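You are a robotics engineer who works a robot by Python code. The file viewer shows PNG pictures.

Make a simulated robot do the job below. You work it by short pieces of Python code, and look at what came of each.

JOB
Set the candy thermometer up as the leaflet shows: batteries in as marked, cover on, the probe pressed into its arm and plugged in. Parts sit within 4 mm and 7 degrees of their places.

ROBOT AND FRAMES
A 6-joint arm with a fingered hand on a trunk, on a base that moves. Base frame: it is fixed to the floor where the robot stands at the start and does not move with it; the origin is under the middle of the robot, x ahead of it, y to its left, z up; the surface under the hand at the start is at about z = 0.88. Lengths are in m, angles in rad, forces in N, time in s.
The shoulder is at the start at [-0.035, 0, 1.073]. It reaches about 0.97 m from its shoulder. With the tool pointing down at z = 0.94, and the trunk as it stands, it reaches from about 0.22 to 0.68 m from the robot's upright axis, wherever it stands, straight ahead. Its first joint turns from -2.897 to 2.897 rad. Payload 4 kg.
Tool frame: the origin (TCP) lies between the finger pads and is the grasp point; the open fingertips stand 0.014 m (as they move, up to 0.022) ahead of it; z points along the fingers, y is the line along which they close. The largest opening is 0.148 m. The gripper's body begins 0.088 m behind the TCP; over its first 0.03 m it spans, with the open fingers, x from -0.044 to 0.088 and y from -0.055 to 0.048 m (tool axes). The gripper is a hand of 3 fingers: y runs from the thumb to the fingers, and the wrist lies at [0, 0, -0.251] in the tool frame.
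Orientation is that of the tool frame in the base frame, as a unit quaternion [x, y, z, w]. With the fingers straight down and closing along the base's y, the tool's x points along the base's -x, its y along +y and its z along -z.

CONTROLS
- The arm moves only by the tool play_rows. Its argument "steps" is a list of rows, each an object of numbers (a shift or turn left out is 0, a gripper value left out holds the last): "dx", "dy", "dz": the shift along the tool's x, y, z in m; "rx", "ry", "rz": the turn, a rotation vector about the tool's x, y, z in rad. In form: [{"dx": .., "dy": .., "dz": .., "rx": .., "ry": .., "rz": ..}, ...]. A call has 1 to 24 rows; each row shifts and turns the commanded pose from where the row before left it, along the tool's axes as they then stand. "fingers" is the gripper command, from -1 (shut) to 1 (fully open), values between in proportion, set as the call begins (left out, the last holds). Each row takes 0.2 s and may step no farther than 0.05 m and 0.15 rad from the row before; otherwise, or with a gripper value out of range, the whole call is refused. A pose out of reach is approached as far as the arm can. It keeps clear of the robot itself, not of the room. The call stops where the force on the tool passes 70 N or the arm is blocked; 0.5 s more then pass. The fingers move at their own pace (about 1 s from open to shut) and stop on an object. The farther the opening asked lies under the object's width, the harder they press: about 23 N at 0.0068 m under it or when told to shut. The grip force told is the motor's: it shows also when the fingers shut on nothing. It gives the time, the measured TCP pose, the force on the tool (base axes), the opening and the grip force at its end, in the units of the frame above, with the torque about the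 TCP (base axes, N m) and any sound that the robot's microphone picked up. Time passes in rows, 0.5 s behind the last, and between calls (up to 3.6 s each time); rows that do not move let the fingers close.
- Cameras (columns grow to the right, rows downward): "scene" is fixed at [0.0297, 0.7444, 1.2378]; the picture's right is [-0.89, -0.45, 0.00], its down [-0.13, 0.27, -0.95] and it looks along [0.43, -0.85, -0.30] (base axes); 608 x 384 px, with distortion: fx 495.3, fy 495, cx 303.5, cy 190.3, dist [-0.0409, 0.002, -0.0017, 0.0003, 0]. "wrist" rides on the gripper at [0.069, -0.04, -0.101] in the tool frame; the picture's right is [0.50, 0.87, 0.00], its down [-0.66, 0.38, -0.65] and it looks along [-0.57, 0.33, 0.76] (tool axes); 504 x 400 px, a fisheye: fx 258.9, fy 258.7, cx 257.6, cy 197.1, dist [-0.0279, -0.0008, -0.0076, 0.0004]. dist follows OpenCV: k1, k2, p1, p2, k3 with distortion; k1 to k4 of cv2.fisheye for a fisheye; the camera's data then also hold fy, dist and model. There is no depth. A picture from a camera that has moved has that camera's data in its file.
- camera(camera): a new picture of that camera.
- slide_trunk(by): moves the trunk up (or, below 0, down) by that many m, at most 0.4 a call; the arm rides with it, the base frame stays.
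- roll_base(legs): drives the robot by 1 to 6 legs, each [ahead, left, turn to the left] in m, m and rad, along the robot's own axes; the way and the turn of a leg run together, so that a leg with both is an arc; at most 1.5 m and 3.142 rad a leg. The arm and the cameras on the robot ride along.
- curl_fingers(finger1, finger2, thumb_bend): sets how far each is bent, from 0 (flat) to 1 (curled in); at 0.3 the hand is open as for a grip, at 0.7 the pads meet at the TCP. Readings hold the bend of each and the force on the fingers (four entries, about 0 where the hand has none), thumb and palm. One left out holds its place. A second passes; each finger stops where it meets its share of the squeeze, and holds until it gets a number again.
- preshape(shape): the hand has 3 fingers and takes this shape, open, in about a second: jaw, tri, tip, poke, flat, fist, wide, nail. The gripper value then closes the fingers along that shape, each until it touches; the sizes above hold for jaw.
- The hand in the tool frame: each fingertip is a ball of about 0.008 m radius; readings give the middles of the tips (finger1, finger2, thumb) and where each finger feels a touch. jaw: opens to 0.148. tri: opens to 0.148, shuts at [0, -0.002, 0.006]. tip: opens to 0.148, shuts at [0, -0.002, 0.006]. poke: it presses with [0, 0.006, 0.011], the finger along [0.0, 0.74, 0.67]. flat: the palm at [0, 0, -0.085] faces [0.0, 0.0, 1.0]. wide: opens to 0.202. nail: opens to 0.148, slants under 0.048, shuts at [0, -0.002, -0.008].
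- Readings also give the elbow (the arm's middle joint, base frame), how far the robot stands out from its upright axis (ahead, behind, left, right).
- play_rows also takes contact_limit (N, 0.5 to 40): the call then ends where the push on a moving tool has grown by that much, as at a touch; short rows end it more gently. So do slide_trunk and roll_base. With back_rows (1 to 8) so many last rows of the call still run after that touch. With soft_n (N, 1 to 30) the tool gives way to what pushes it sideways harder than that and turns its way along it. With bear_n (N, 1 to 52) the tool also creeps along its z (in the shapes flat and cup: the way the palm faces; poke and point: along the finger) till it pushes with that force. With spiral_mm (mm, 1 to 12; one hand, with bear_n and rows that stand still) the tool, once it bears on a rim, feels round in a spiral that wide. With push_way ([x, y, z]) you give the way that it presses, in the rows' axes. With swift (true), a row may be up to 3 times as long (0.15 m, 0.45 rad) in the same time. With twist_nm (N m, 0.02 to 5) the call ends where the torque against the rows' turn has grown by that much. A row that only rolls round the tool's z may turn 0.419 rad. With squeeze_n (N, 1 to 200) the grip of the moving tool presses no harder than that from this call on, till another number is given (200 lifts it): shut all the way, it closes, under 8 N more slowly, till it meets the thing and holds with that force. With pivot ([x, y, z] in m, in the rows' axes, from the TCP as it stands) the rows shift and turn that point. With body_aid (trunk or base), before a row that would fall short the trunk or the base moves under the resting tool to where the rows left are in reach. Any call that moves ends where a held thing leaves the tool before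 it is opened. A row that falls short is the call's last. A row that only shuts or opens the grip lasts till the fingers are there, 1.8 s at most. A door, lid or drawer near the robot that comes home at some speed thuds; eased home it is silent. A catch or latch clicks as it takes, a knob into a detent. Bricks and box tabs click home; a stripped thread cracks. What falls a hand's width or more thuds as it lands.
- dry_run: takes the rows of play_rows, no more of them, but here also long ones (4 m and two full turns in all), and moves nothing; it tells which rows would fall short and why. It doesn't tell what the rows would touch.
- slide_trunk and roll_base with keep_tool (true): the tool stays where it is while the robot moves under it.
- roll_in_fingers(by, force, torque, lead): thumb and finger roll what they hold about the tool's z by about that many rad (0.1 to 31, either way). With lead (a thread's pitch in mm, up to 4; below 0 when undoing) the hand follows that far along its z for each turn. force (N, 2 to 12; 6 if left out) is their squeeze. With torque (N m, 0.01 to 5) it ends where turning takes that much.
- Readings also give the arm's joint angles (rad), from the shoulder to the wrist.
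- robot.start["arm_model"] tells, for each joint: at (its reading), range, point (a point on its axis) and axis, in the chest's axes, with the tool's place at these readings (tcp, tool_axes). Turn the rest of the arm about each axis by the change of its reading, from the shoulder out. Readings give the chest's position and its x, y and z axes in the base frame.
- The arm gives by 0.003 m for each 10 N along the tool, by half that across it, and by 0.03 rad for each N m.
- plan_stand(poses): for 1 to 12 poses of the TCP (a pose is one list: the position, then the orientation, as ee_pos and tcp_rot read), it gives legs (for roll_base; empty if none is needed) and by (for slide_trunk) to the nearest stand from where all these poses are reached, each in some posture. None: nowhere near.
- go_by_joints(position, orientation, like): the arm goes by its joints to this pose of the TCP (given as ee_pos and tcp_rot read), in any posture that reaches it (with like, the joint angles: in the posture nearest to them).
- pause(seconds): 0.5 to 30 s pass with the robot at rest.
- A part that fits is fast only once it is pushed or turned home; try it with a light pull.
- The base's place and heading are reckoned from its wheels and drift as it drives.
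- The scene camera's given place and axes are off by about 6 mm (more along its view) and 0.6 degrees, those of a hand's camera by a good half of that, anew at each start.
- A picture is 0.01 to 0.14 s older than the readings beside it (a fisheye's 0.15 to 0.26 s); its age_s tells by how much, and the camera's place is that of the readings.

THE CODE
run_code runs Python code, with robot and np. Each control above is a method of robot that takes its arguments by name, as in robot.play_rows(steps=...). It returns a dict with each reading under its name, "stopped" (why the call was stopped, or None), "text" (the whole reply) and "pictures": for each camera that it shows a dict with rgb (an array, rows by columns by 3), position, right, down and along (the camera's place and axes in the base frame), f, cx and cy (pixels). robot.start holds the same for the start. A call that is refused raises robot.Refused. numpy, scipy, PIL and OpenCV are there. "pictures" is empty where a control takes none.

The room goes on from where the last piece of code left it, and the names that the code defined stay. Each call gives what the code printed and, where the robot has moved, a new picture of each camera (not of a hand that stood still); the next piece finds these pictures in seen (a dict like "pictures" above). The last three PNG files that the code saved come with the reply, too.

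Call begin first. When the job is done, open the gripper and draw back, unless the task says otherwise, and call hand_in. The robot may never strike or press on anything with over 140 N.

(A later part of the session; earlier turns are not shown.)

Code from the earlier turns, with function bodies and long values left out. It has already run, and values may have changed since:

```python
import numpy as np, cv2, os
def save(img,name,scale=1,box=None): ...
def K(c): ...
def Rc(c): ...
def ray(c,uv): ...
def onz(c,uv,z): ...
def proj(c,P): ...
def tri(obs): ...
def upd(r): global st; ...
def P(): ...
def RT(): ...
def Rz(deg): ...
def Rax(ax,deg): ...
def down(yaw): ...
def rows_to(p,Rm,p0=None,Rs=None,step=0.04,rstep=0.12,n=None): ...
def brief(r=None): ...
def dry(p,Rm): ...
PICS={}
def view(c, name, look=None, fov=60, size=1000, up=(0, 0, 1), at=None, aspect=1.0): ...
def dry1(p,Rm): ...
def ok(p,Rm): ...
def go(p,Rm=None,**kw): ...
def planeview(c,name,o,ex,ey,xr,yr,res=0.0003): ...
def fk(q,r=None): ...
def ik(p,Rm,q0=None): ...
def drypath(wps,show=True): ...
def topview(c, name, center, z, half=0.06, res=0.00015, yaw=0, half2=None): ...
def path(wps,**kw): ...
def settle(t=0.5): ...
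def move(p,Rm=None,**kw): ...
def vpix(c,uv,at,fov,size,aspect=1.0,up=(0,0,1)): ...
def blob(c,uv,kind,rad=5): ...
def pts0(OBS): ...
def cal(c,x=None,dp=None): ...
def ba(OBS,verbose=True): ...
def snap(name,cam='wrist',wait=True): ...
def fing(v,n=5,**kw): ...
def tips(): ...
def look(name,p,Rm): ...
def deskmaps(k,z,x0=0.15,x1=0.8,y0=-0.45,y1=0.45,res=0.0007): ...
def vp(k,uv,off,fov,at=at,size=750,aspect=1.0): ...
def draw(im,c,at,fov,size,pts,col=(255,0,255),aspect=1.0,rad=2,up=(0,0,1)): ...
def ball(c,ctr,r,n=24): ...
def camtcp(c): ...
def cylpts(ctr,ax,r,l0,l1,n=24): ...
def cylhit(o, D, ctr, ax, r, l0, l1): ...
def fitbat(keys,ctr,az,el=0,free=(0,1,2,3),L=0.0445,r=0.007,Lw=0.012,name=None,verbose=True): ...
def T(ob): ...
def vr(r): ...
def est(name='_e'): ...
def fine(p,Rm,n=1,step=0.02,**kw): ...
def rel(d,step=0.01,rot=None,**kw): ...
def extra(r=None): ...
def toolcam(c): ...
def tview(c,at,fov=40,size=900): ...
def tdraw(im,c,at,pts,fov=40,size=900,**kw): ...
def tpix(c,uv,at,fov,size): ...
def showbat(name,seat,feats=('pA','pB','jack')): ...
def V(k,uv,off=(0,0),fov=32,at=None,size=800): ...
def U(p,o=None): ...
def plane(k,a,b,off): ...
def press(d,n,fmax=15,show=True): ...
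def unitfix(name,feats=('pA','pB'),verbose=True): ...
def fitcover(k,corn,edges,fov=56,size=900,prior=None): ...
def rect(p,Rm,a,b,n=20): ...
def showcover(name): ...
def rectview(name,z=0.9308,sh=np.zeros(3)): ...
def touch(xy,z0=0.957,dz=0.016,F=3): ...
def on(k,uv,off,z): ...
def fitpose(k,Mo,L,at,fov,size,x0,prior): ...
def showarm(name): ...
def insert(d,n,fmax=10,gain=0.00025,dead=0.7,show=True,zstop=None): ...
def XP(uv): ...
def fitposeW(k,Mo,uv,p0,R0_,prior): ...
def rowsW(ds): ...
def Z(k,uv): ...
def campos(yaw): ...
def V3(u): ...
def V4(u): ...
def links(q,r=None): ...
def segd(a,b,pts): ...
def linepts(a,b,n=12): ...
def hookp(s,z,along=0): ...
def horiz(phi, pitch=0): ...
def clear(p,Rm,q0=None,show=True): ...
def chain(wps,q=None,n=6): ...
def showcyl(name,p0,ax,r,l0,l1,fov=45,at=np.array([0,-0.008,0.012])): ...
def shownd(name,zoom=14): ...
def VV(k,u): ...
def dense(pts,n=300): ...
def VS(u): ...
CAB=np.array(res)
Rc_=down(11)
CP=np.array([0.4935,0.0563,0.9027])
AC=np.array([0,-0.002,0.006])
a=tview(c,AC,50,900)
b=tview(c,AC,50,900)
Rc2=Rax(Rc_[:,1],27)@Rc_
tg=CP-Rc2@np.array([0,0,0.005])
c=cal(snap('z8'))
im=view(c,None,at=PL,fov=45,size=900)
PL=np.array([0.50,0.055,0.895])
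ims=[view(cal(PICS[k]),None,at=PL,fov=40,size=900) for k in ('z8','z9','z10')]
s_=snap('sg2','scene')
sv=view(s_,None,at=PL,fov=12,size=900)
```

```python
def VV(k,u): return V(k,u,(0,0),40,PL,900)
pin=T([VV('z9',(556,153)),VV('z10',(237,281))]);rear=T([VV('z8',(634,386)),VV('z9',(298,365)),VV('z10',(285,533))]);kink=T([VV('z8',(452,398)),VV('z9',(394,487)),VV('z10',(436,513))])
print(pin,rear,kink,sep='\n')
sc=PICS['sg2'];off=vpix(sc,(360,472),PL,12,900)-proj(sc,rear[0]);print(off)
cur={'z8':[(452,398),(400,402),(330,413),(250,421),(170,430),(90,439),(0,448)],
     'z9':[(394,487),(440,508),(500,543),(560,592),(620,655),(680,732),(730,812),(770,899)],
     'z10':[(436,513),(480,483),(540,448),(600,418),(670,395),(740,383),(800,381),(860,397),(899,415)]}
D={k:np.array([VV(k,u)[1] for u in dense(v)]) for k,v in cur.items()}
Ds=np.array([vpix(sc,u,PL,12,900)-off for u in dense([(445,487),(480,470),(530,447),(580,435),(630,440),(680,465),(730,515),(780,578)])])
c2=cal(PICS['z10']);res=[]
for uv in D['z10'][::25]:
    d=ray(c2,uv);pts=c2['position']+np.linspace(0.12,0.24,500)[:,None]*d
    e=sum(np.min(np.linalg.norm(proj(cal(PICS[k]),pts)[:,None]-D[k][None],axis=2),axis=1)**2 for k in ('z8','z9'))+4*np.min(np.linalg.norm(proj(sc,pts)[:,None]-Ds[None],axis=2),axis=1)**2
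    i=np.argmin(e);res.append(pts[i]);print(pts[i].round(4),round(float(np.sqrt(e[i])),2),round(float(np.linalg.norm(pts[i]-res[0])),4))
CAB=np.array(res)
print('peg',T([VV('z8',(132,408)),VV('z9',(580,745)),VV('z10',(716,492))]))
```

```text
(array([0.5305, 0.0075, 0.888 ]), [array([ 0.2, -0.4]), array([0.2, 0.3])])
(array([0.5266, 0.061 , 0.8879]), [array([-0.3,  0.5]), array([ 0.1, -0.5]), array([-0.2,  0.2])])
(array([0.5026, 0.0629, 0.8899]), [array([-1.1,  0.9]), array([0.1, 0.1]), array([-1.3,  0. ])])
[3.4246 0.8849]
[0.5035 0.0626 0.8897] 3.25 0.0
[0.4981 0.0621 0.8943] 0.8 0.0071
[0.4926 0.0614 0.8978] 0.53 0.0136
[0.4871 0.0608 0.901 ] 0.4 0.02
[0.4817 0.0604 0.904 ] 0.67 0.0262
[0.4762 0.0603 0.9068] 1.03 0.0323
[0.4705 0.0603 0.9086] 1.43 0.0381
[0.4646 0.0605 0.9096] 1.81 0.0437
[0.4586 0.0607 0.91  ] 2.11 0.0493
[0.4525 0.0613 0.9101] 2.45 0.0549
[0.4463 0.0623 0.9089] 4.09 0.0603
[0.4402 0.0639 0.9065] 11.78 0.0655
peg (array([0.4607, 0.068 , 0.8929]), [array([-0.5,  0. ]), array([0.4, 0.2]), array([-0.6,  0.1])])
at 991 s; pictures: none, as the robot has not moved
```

```python
CP=np.array([0.490,0.0611,0.8994]);Rc_=down(6);Rc2=Rax(Rc_[:,1],27)@Rc_
tg=CP-Rc2@np.array([0,-0.0005,0.006])
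r=fing(vr(0.020),5)
path([([0.51,0.08,0.96],down(-60)),([0.51,0.07,0.955],down(6)),(tg-0.03*Rc2[:,2],Rc2)],step=0.02)
fine(tg-0.012*Rc2[:,2],Rc2,n=2,step=0.005,contact_limit=2.5)
fine(tg,Rc2,n=1,step=0.003,contact_limit=2.5)
c=snap('z11');a=tview(c,AC,40,900);tdraw(a,c,AC,np.linspace([-0.02,0,0.006],[0.02,0,0.006],9),40,900)
s_=snap('sg','scene');sv=view(s_,None,at=PL,fov=8,size=900);save(np.hstack([a,sv]),'a.png');tips()
```

```text
t 1001.1 p [0.5047 0.066  0.9322] z [-0.455 -0.044 -0.889] y [-0.1    0.995  0.002] F [0.0, 0.4, -0.5] M [0.0, 0.02, -0.02] w 0.0223 g 0.1 stop None
est [0.4982 0.0619 0.9149] err [ 0.0002 -0.0006 -0.0006] rot err deg [ 0.28 -0.27  0.3 ] F [-0.6, -0.6, 0.0]
est [0.493  0.0629 0.9052] err [0.0003 0.0011 0.0004] rot err deg [-0.21  0.15 -0.01] F [-0.4, 0.7, -1.1]
w 0.0223 bend [0.64, 0.64, 0.64] tips [[0.0167, 0.0106, 0.0063], [-0.0167, 0.0109, 0.0057], [-0.0001, -0.0198, 0.006]] ff [0.0, 0.0, 0.0, 0.1, 0.1, 0.1] g 0.0
at 1007 s; pictures: scene, wrist, a.png
```

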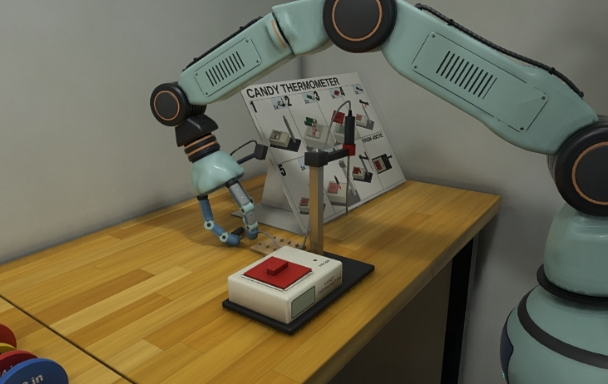

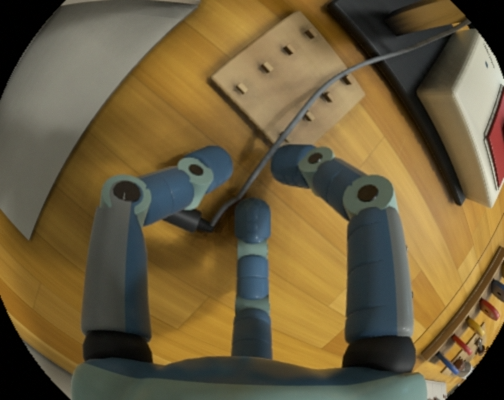

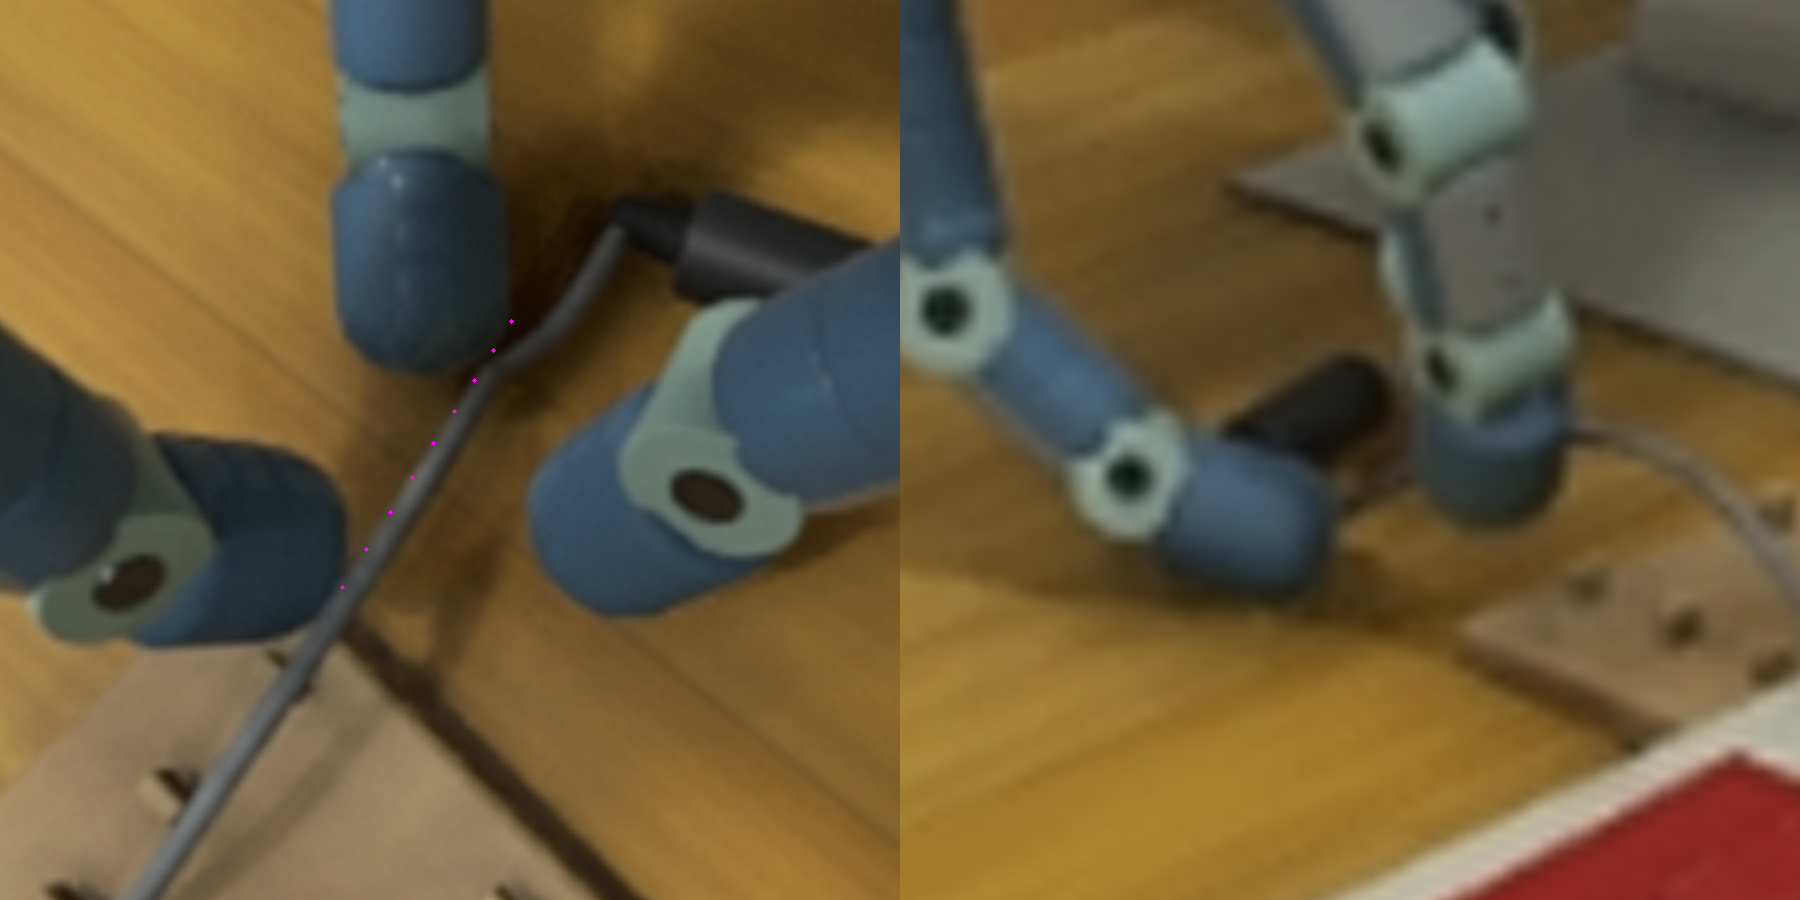

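```python
r=fing(-1,14,squeeze_n=6);tips();extra()
c=snap('z12');a=tview(c,AC,40,900)
s_=snap('sg','scene');sv=view(s_,None,at=PL,fov=8,size=900);save(np.hstack([a,sv]),'a.png')
```

```text
w 0.0002 bend [0.69, 0.69, 0.7] tips [[0.007, 0.0039, 0.0084], [-0.0074, 0.0044, 0.0076], [-0.0001, -0.0078, 0.0085]] ff [0.1, 0.1, 0.0, 0.0, 0.0, 0.0] g 5.7
    mean force: [0.0, 0.09, -0.01]
    finger forces: [0.1, 0.1, 0.0, 0.0, 0.0, 0.0]
    fingertips: [[0.007, 0.0039, 0.0084], [-0.0074, 0.0044, 0.0076], [-0.0001, -0.0078, 0.0085]]
at 1011 s; pictures: scene, wrist, a.png
```

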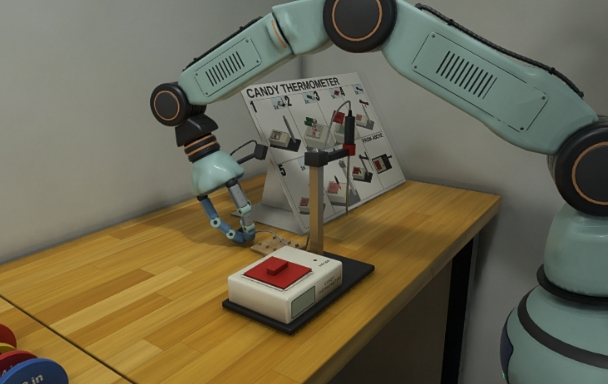

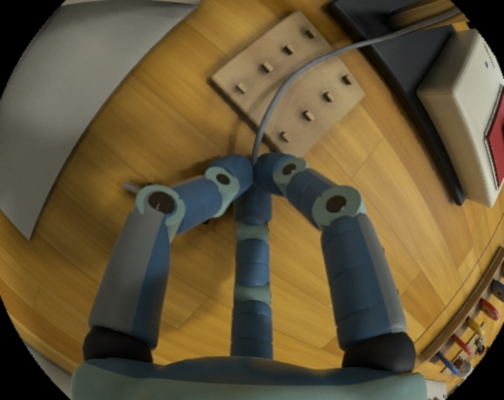

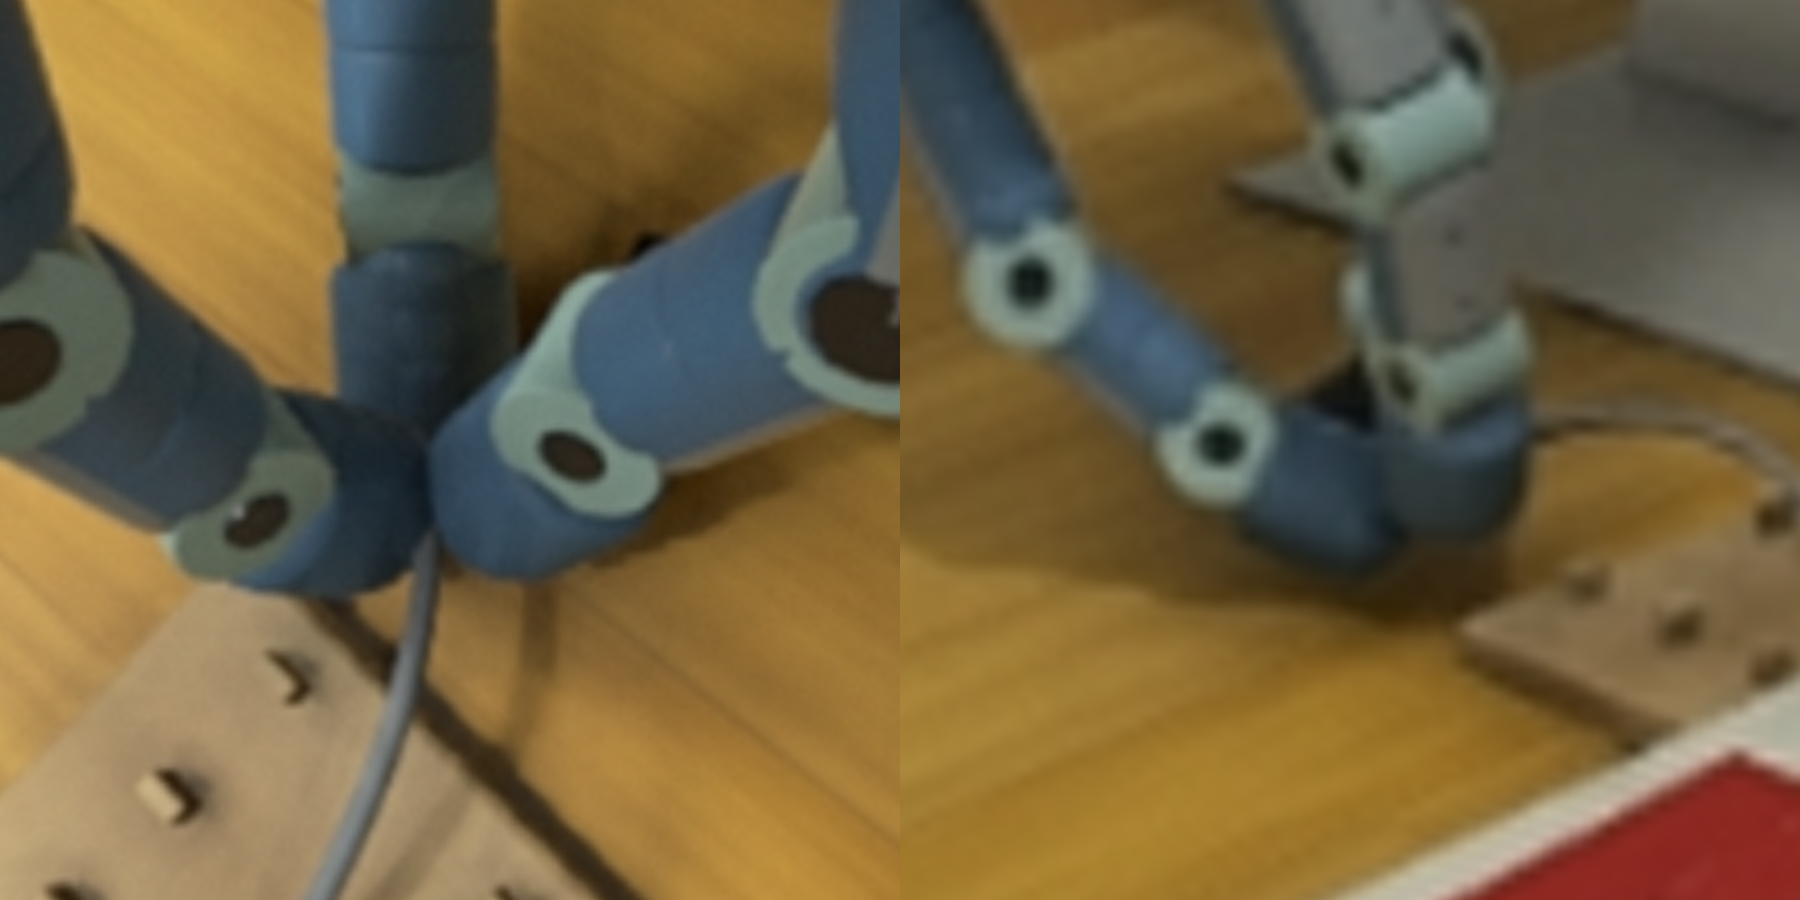

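```python
rel([0.004,0,0.02],step=0.003);settle();extra()
c=snap('z13');a=tview(c,np.array([-0.01,-0.005,0.02]),50,900)
s_=snap('sg','scene');sv=view(s_,None,at=PL,fov=10,size=900);save(np.hstack([a,sv]),'a.png')
```

```text
t 1012.8 p [0.4951 0.0611 0.9257] z [-0.453 -0.051 -0.89 ] y [-0.106  0.994 -0.003] F [0.1, 0.0, -0.1] M [-0.01, 0.01, 0.02] w 0.0002 g 5.7 stop None
    mean force: [-0.43, -0.08, -0.11]
    finger forces: [0.0, 0.0, 0.0, 0.1, 0.0, 0.0]
    fingertips: [[0.007, 0.0039, 0.0084], [-0.0074, 0.0044, 0.0076], [-0.0001, -0.0078, 0.0085]]
at 1014 s; pictures: scene, wrist, a.png
```

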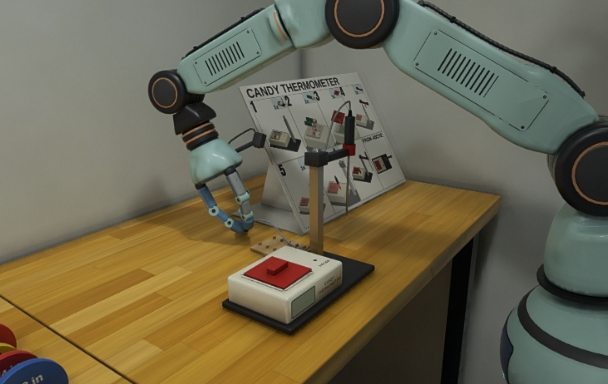

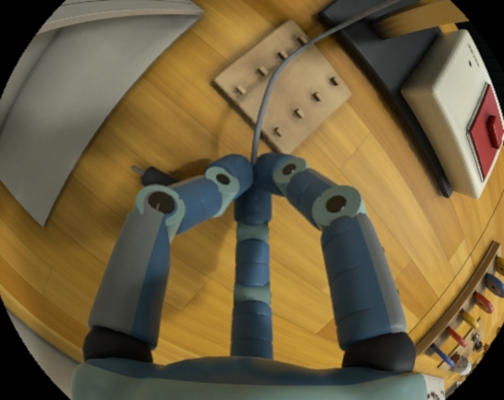

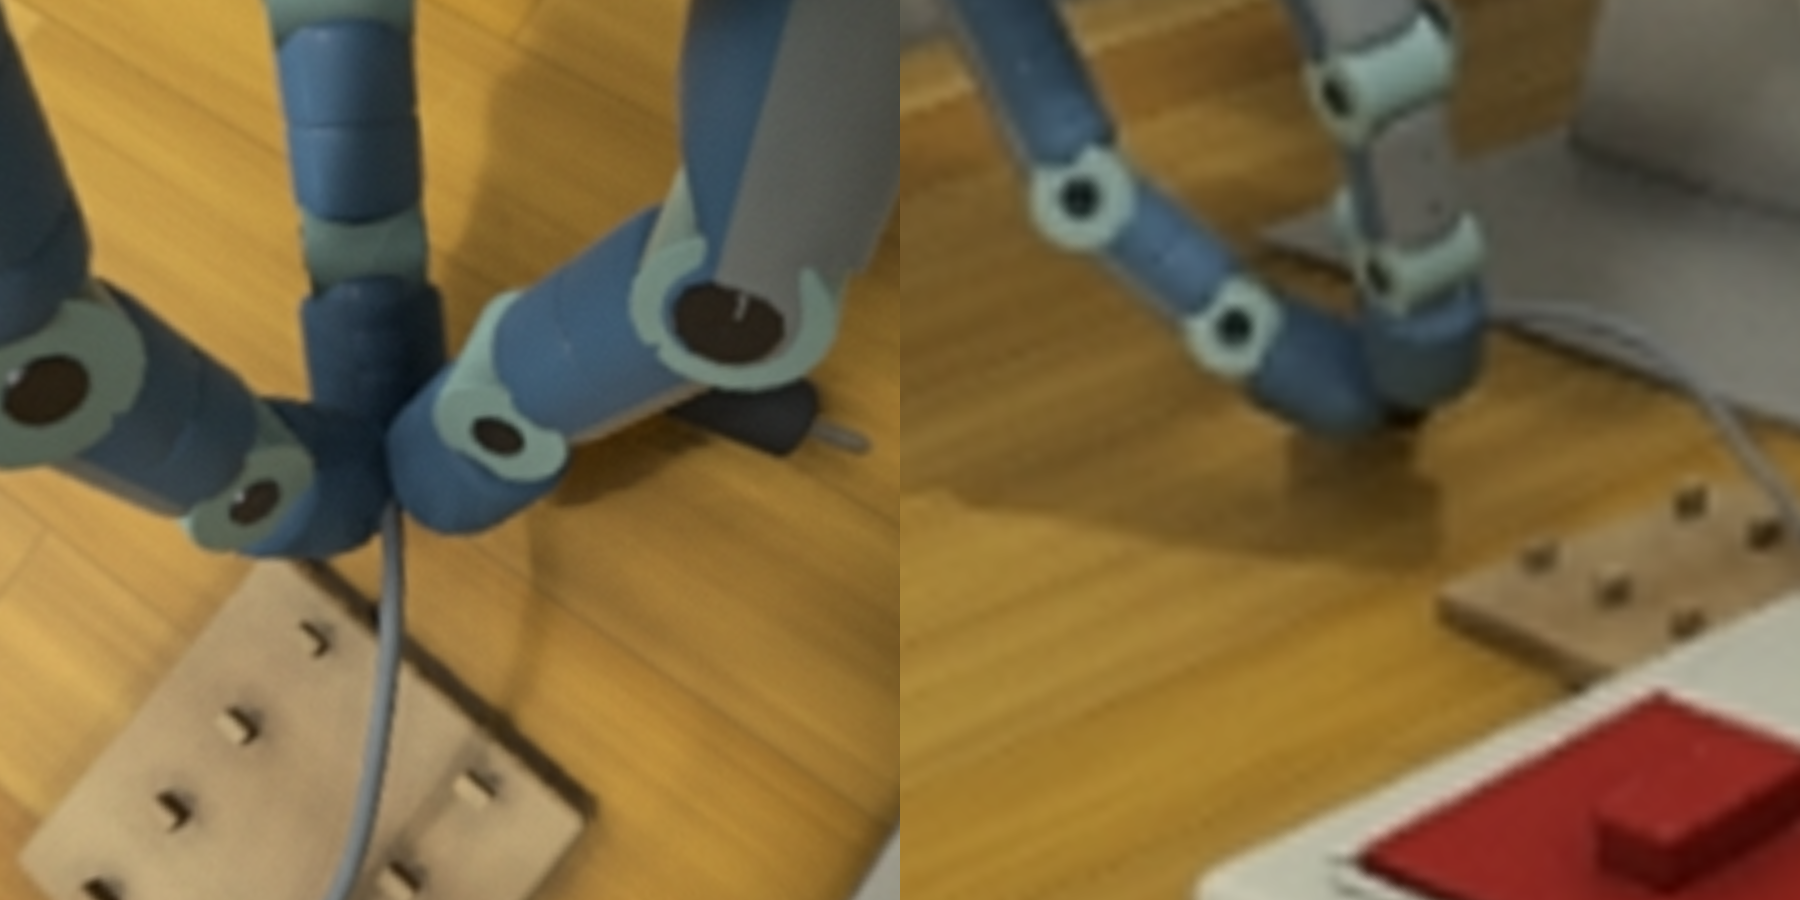

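```python
rel([0.008,-0.003,0.03],step=0.003);settle();extra()
c=snap('z14');a=tview(c,np.array([-0.01,-0.005,0.03]),50,900)
s_=snap('sg','scene');sv=view(s_,None,at=PL+[0.01,0,0.02],fov=10,size=900);save(np.hstack([a,sv]),'a.png')
rel([0.0,-0.003,0.03],step=0.003);settle();extra()
c=snap('z15');a=tview(c,np.array([-0.01,-0.005,0.03]),50,900)
s_=snap('sg','scene');sv=view(s_,None,at=PL+[0.01,0,0.04],fov=10,size=900);save(np.hstack([a,sv]),'b.png')
```

```text
t 1016.8 p [0.5035 0.0568 0.9534] z [-0.453 -0.051 -0.89 ] y [-0.106  0.994 -0.003] F [0.3, -0.1, -0.6] M [0.02, 0.04, -0.03] w 0.0002 g 5.8 stop None
    mean force: [-0.07, -0.03, -0.13]
    finger forces: [0.0, 0.0, 0.0, 0.1, 0.0, 0.0]
    fingertips: [[0.007, 0.0039, 0.0084], [-0.0074, 0.0044, 0.0076], [-0.0001, -0.0078, 0.0085]]
t 1021.0 p [0.5045 0.0549 0.9838] z [-0.453 -0.051 -0.89 ] y [-0.106  0.994 -0.003] F [0.0, 0.3, 0.2] M [-0.06, 0.01, -0.03] w 0.0002 g 5.8 stop None
    mean force: [0.13, -0.46, 0.05]
    finger forces: [0.0, 0.0, 0.0, 0.0, 0.1, 0.0]
    fingertips: [[0.007, 0.0039, 0.0084], [-0.0074, 0.0044, 0.0076], [-0.0001, -0.0078, 0.0085]]
at 1023 s; pictures: scene, wrist, a.png, b.png
```

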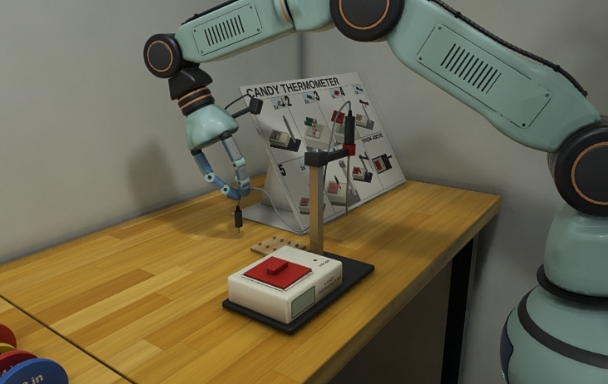

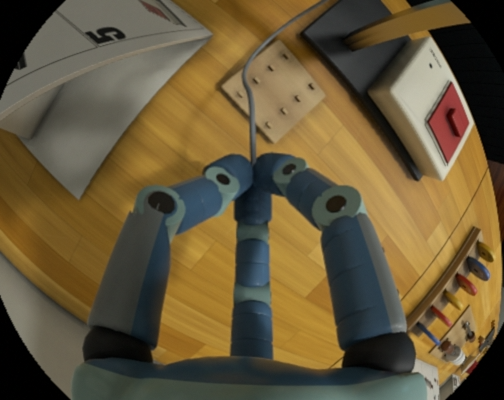

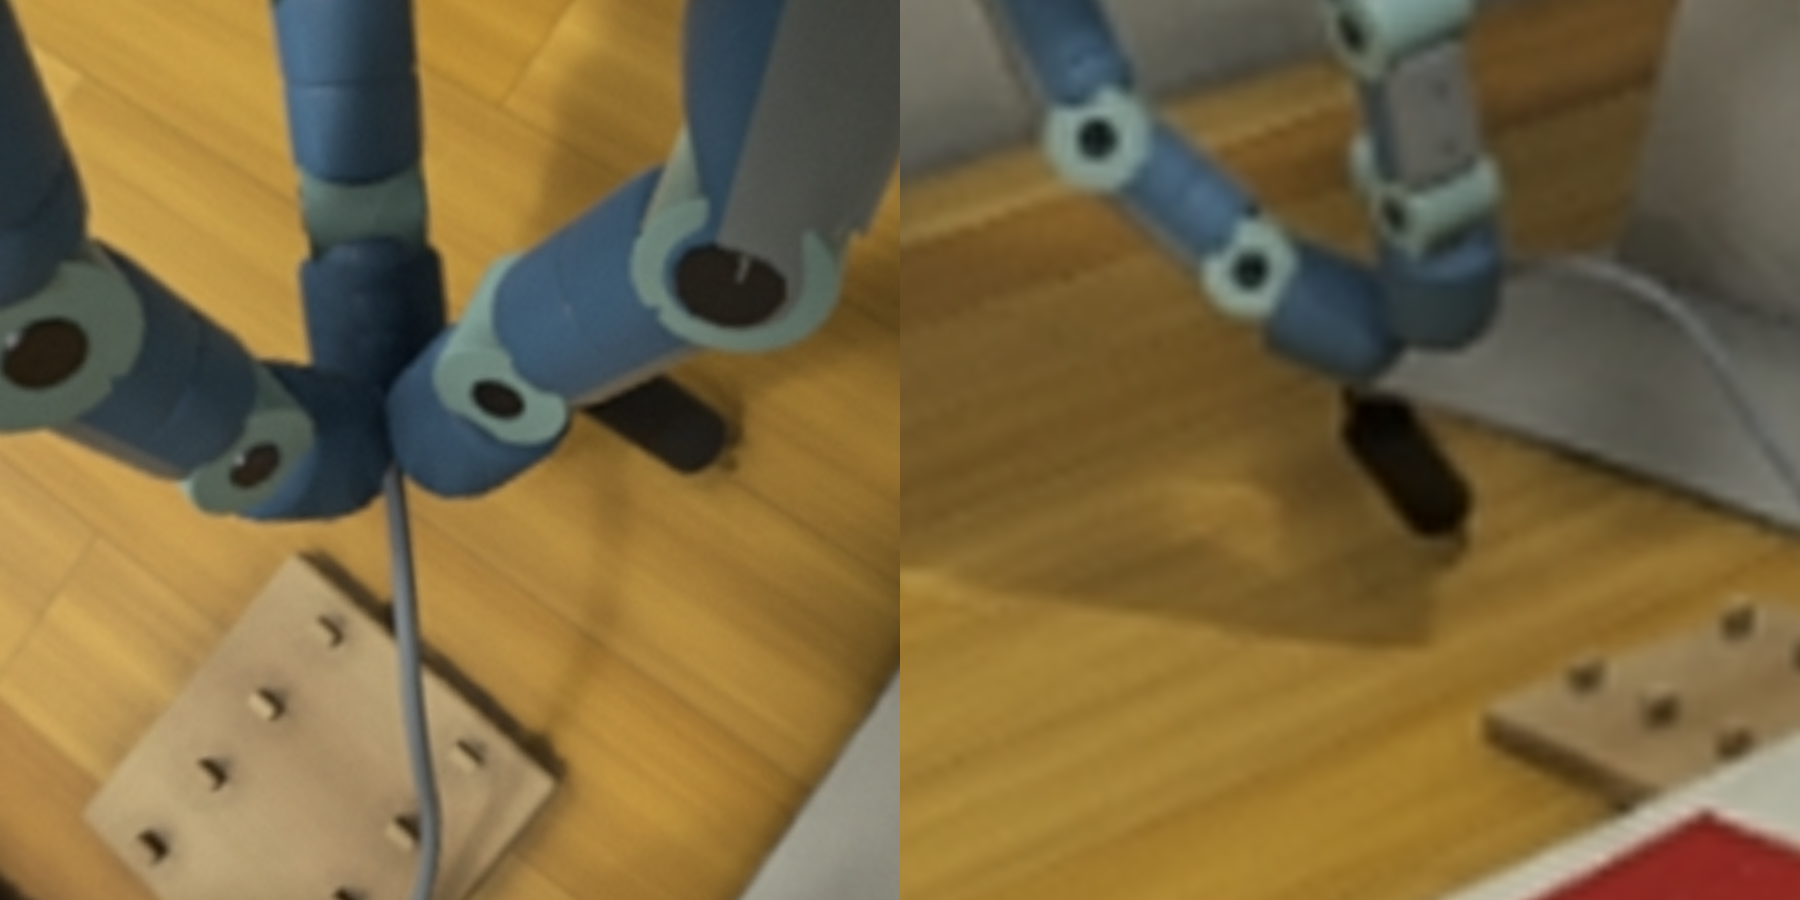

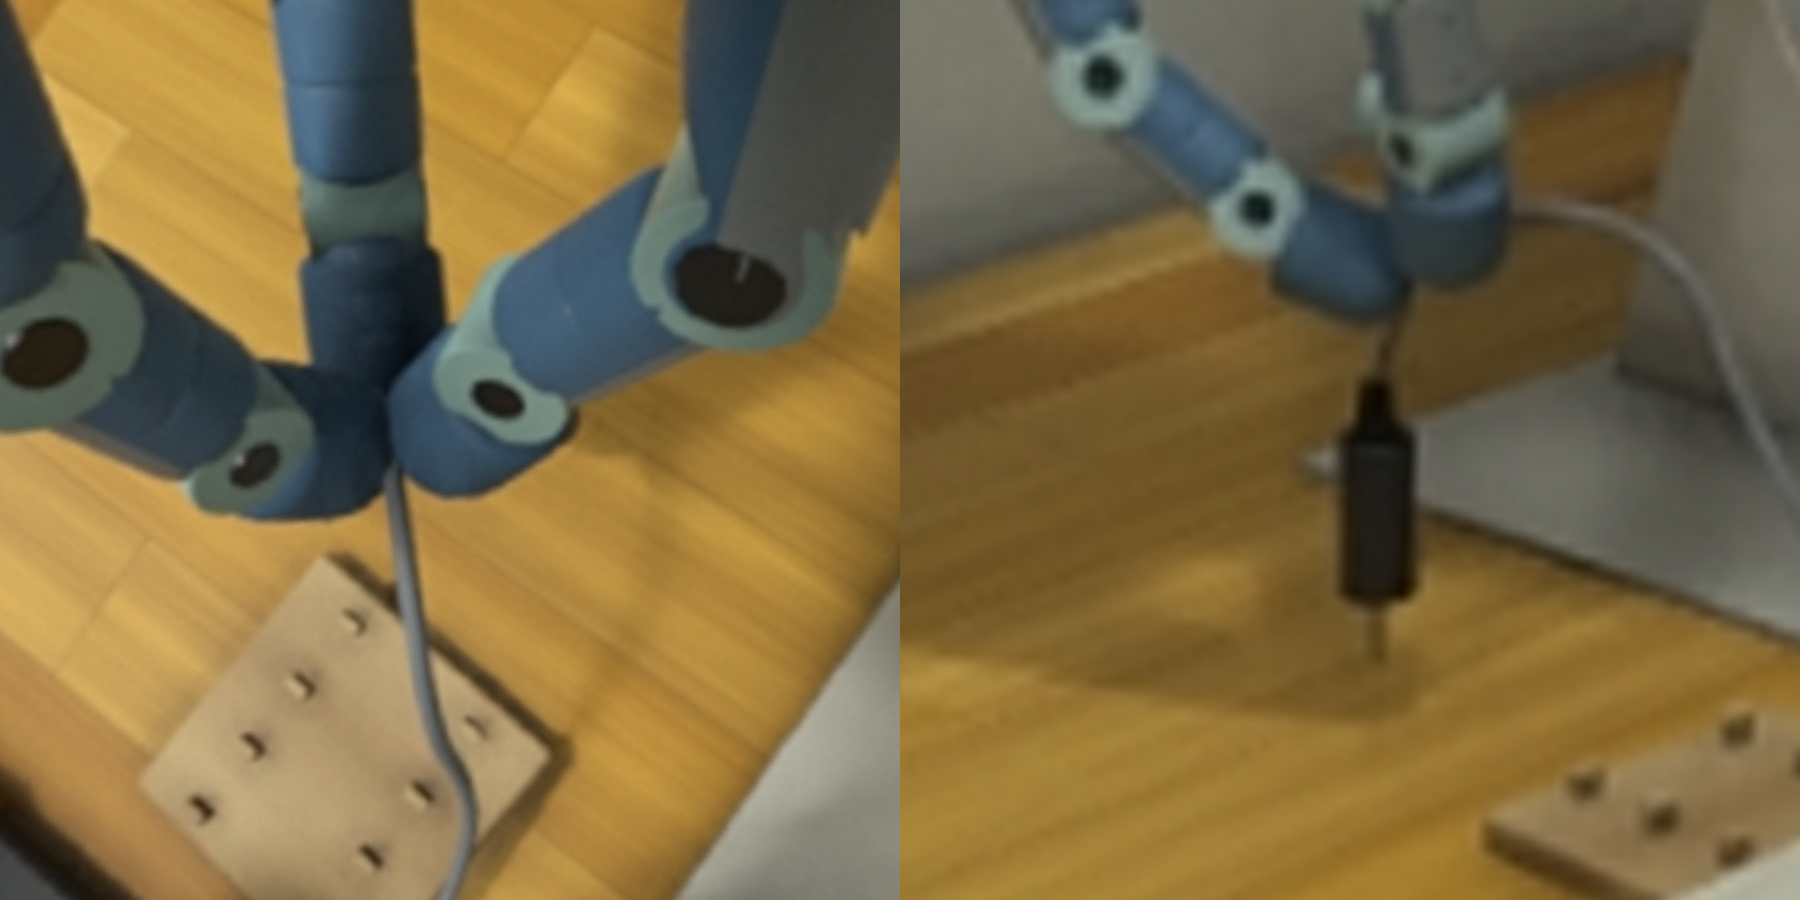

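```python
move([0.505,0.075,0.986],down(0),step=0.004,rstep=0.03)
ims=[]
for i in range(5):
    settle(0.7 if i<4 else 5)
    s_=snap('sg','scene',wait=False);ims.append(view(s_,None,at=[0.508,0.072,0.94],fov=3.2,size=360,aspect=2.5))
save(np.hstack(ims),'a.png')
c=snap('z16');save(tview(c,np.array([0,-0.005,0.04]),45,900),'b.png')
```

```text
t 1026.4 p [0.5033 0.0753 0.9869] z [ 0.004 -0.    -1.   ] y [0.006 1.    0.   ] F [-0.8, 0.5, 0.5] M [0.03, -0.03, 0.0] w 0.0002 g 6.2 stop None
at 1035 s; pictures: scene, wrist, a.png, b.png
```

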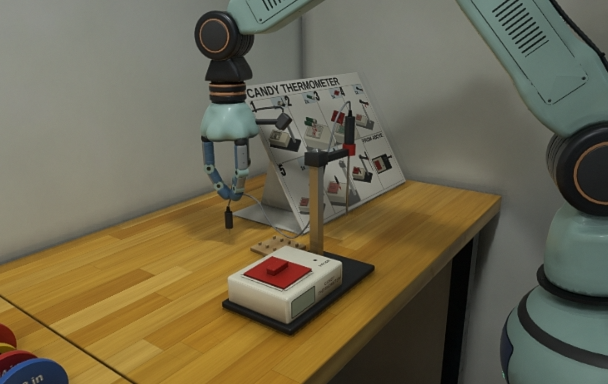

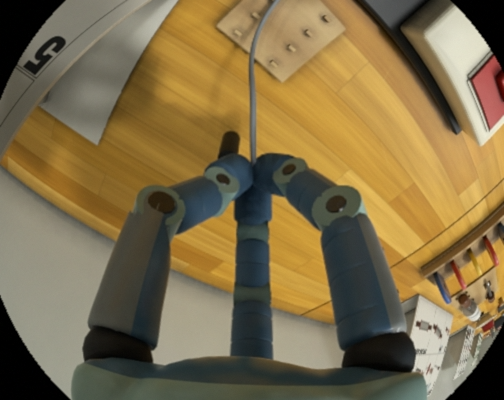

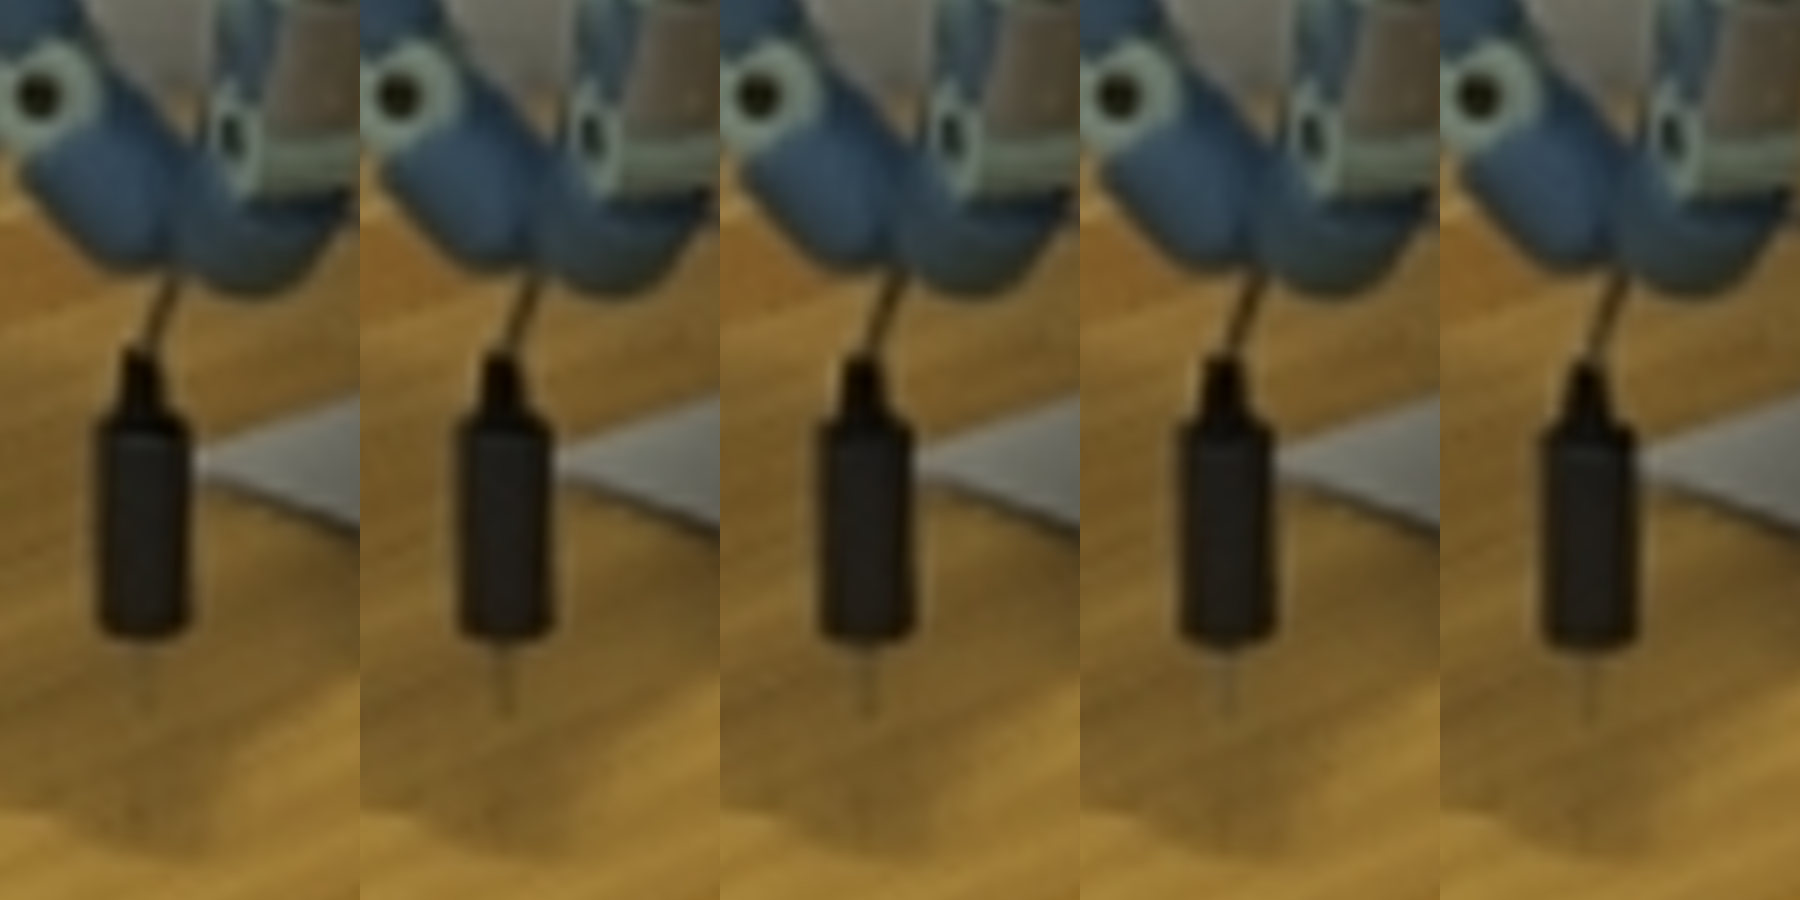

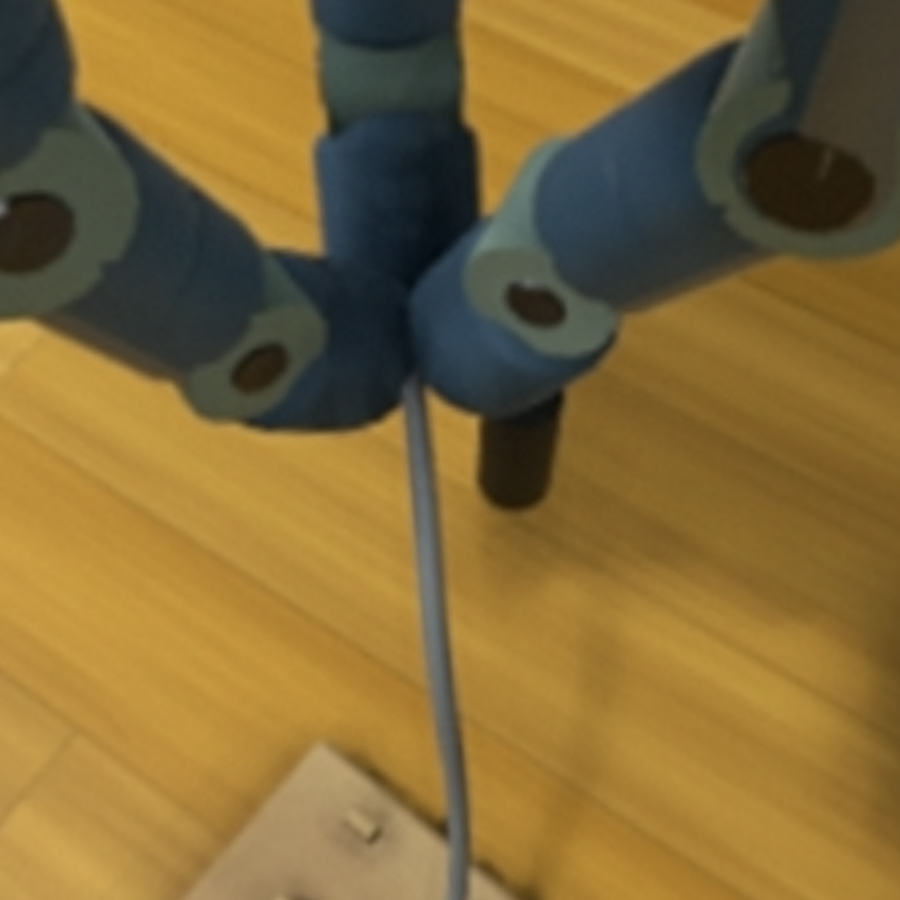

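```python
ims=[];ws=[]
for i in range(4):
    settle(6)
    s_=snap('sg','scene',wait=False);ims.append(view(s_,None,at=[0.508,0.072,0.94],fov=3.2,size=360,aspect=2.5))
    c=snap('zz',wait=False);ws.append(tview(c,np.array([0,-0.005,0.03]),25,450))
save(np.hstack(ims),'a.png');save(np.hstack(ws),'b.png');extra()
```

```text
mean force: [-0.05, -0.12, -0.15]
    finger forces: [0.1, 0.1, 0.0, 0.1, 0.1, 0.0]
    fingertips: [[0.007, 0.0039, 0.0084], [-0.0074, 0.0044, 0.0076], [-0.0001, -0.0078, 0.0085]]
at 1059 s; pictures: scene, wrist, a.png, b.png
```

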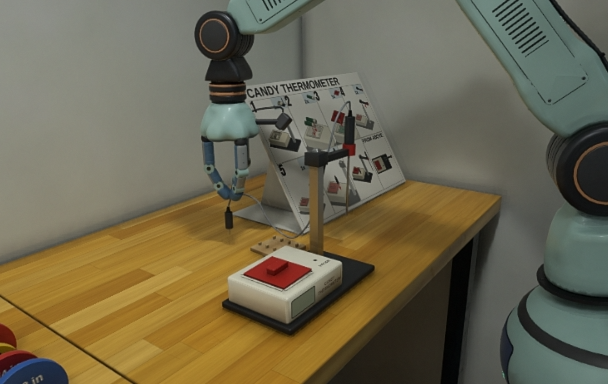

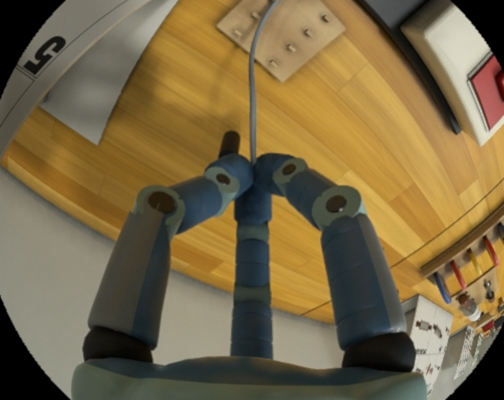

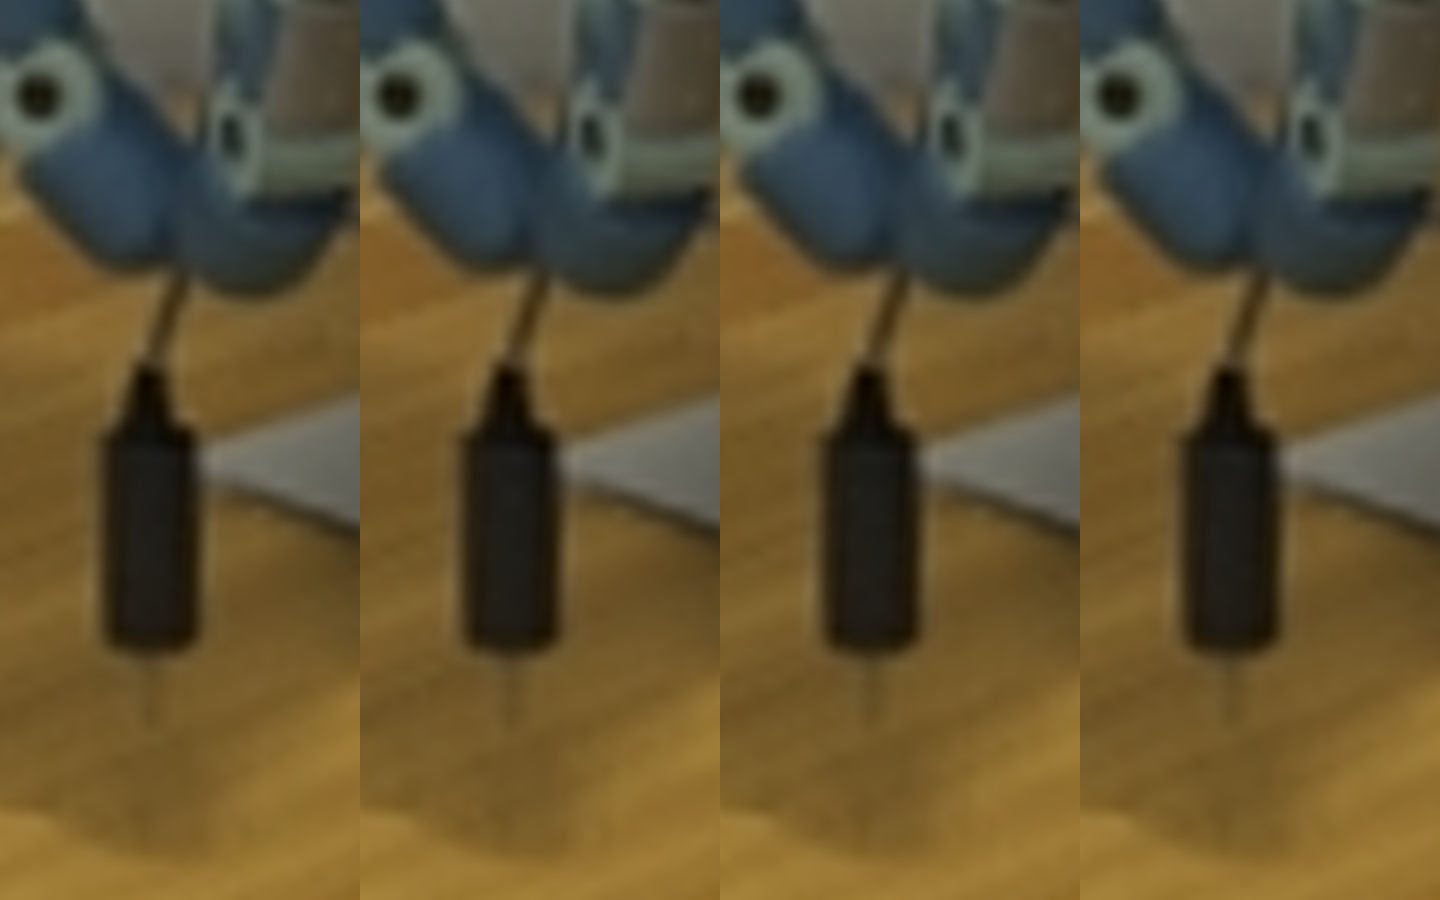

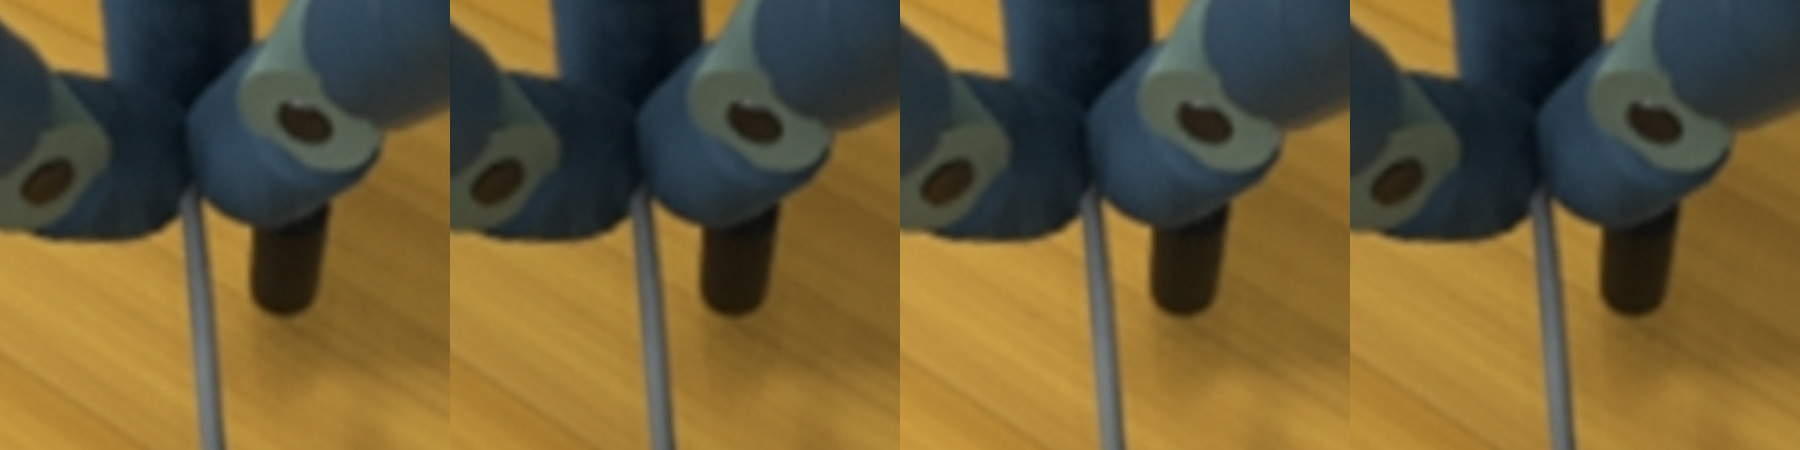

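```python
W=[([0.495,0.12,1.02],down(-40)),([0.47,0.17,1.045],down(-100)),([0.42,0.175,1.045],down(-156))]
chain(W);path(W,step=0.006,rstep=0.06);settle(3)
c=snap('y1');save(tview(c,np.array([0,-0.005,0.05]),60,900),'b.png')
s_=snap('sg','scene');save(s_['rgb'],'a.png',5,(190,90,400,330))
```

```text
[0.495 0.12  1.02 ] q [-0.24  0.34 -0.    1.5  -0.04  1.13 -0.62] err 0.0 elbow [0.18 0.04 1.38] {'stand': [0.256, 0.234, 0.208, 0.164], 'leaf': [0.461, 0.371, 0.219, 0.169]}
[0.47  0.17  1.045] q [-0.35  0.29  0.    1.51 -0.06  1.18  0.55] err 0.0 elbow [0.16 0.05 1.39] {'stand': [0.271, 0.261, 0.238, 0.168], 'leaf': [0.483, 0.404, 0.28, 0.228]}
[0.42  0.175 1.045] q [-0.4   0.18  0.    1.69 -0.07  1.12  1.58] err 0.0 elbow [0.12 0.04 1.41] {'stand': [0.297, 0.283, 0.237, 0.136], 'leaf': [0.49, 0.44, 0.303, 0.249]}
t 1071.5 p [0.419  0.1748 1.0447] z [-0.001 -0.004 -1.   ] y [ 0.407 -0.913  0.003] F [-0.6, 1.1, -0.1] M [0.0, 0.0, 0.03] w 0.0002 g 5.8 stop None
at 1076 s; pictures: scene, wrist, b.png, a.png
```

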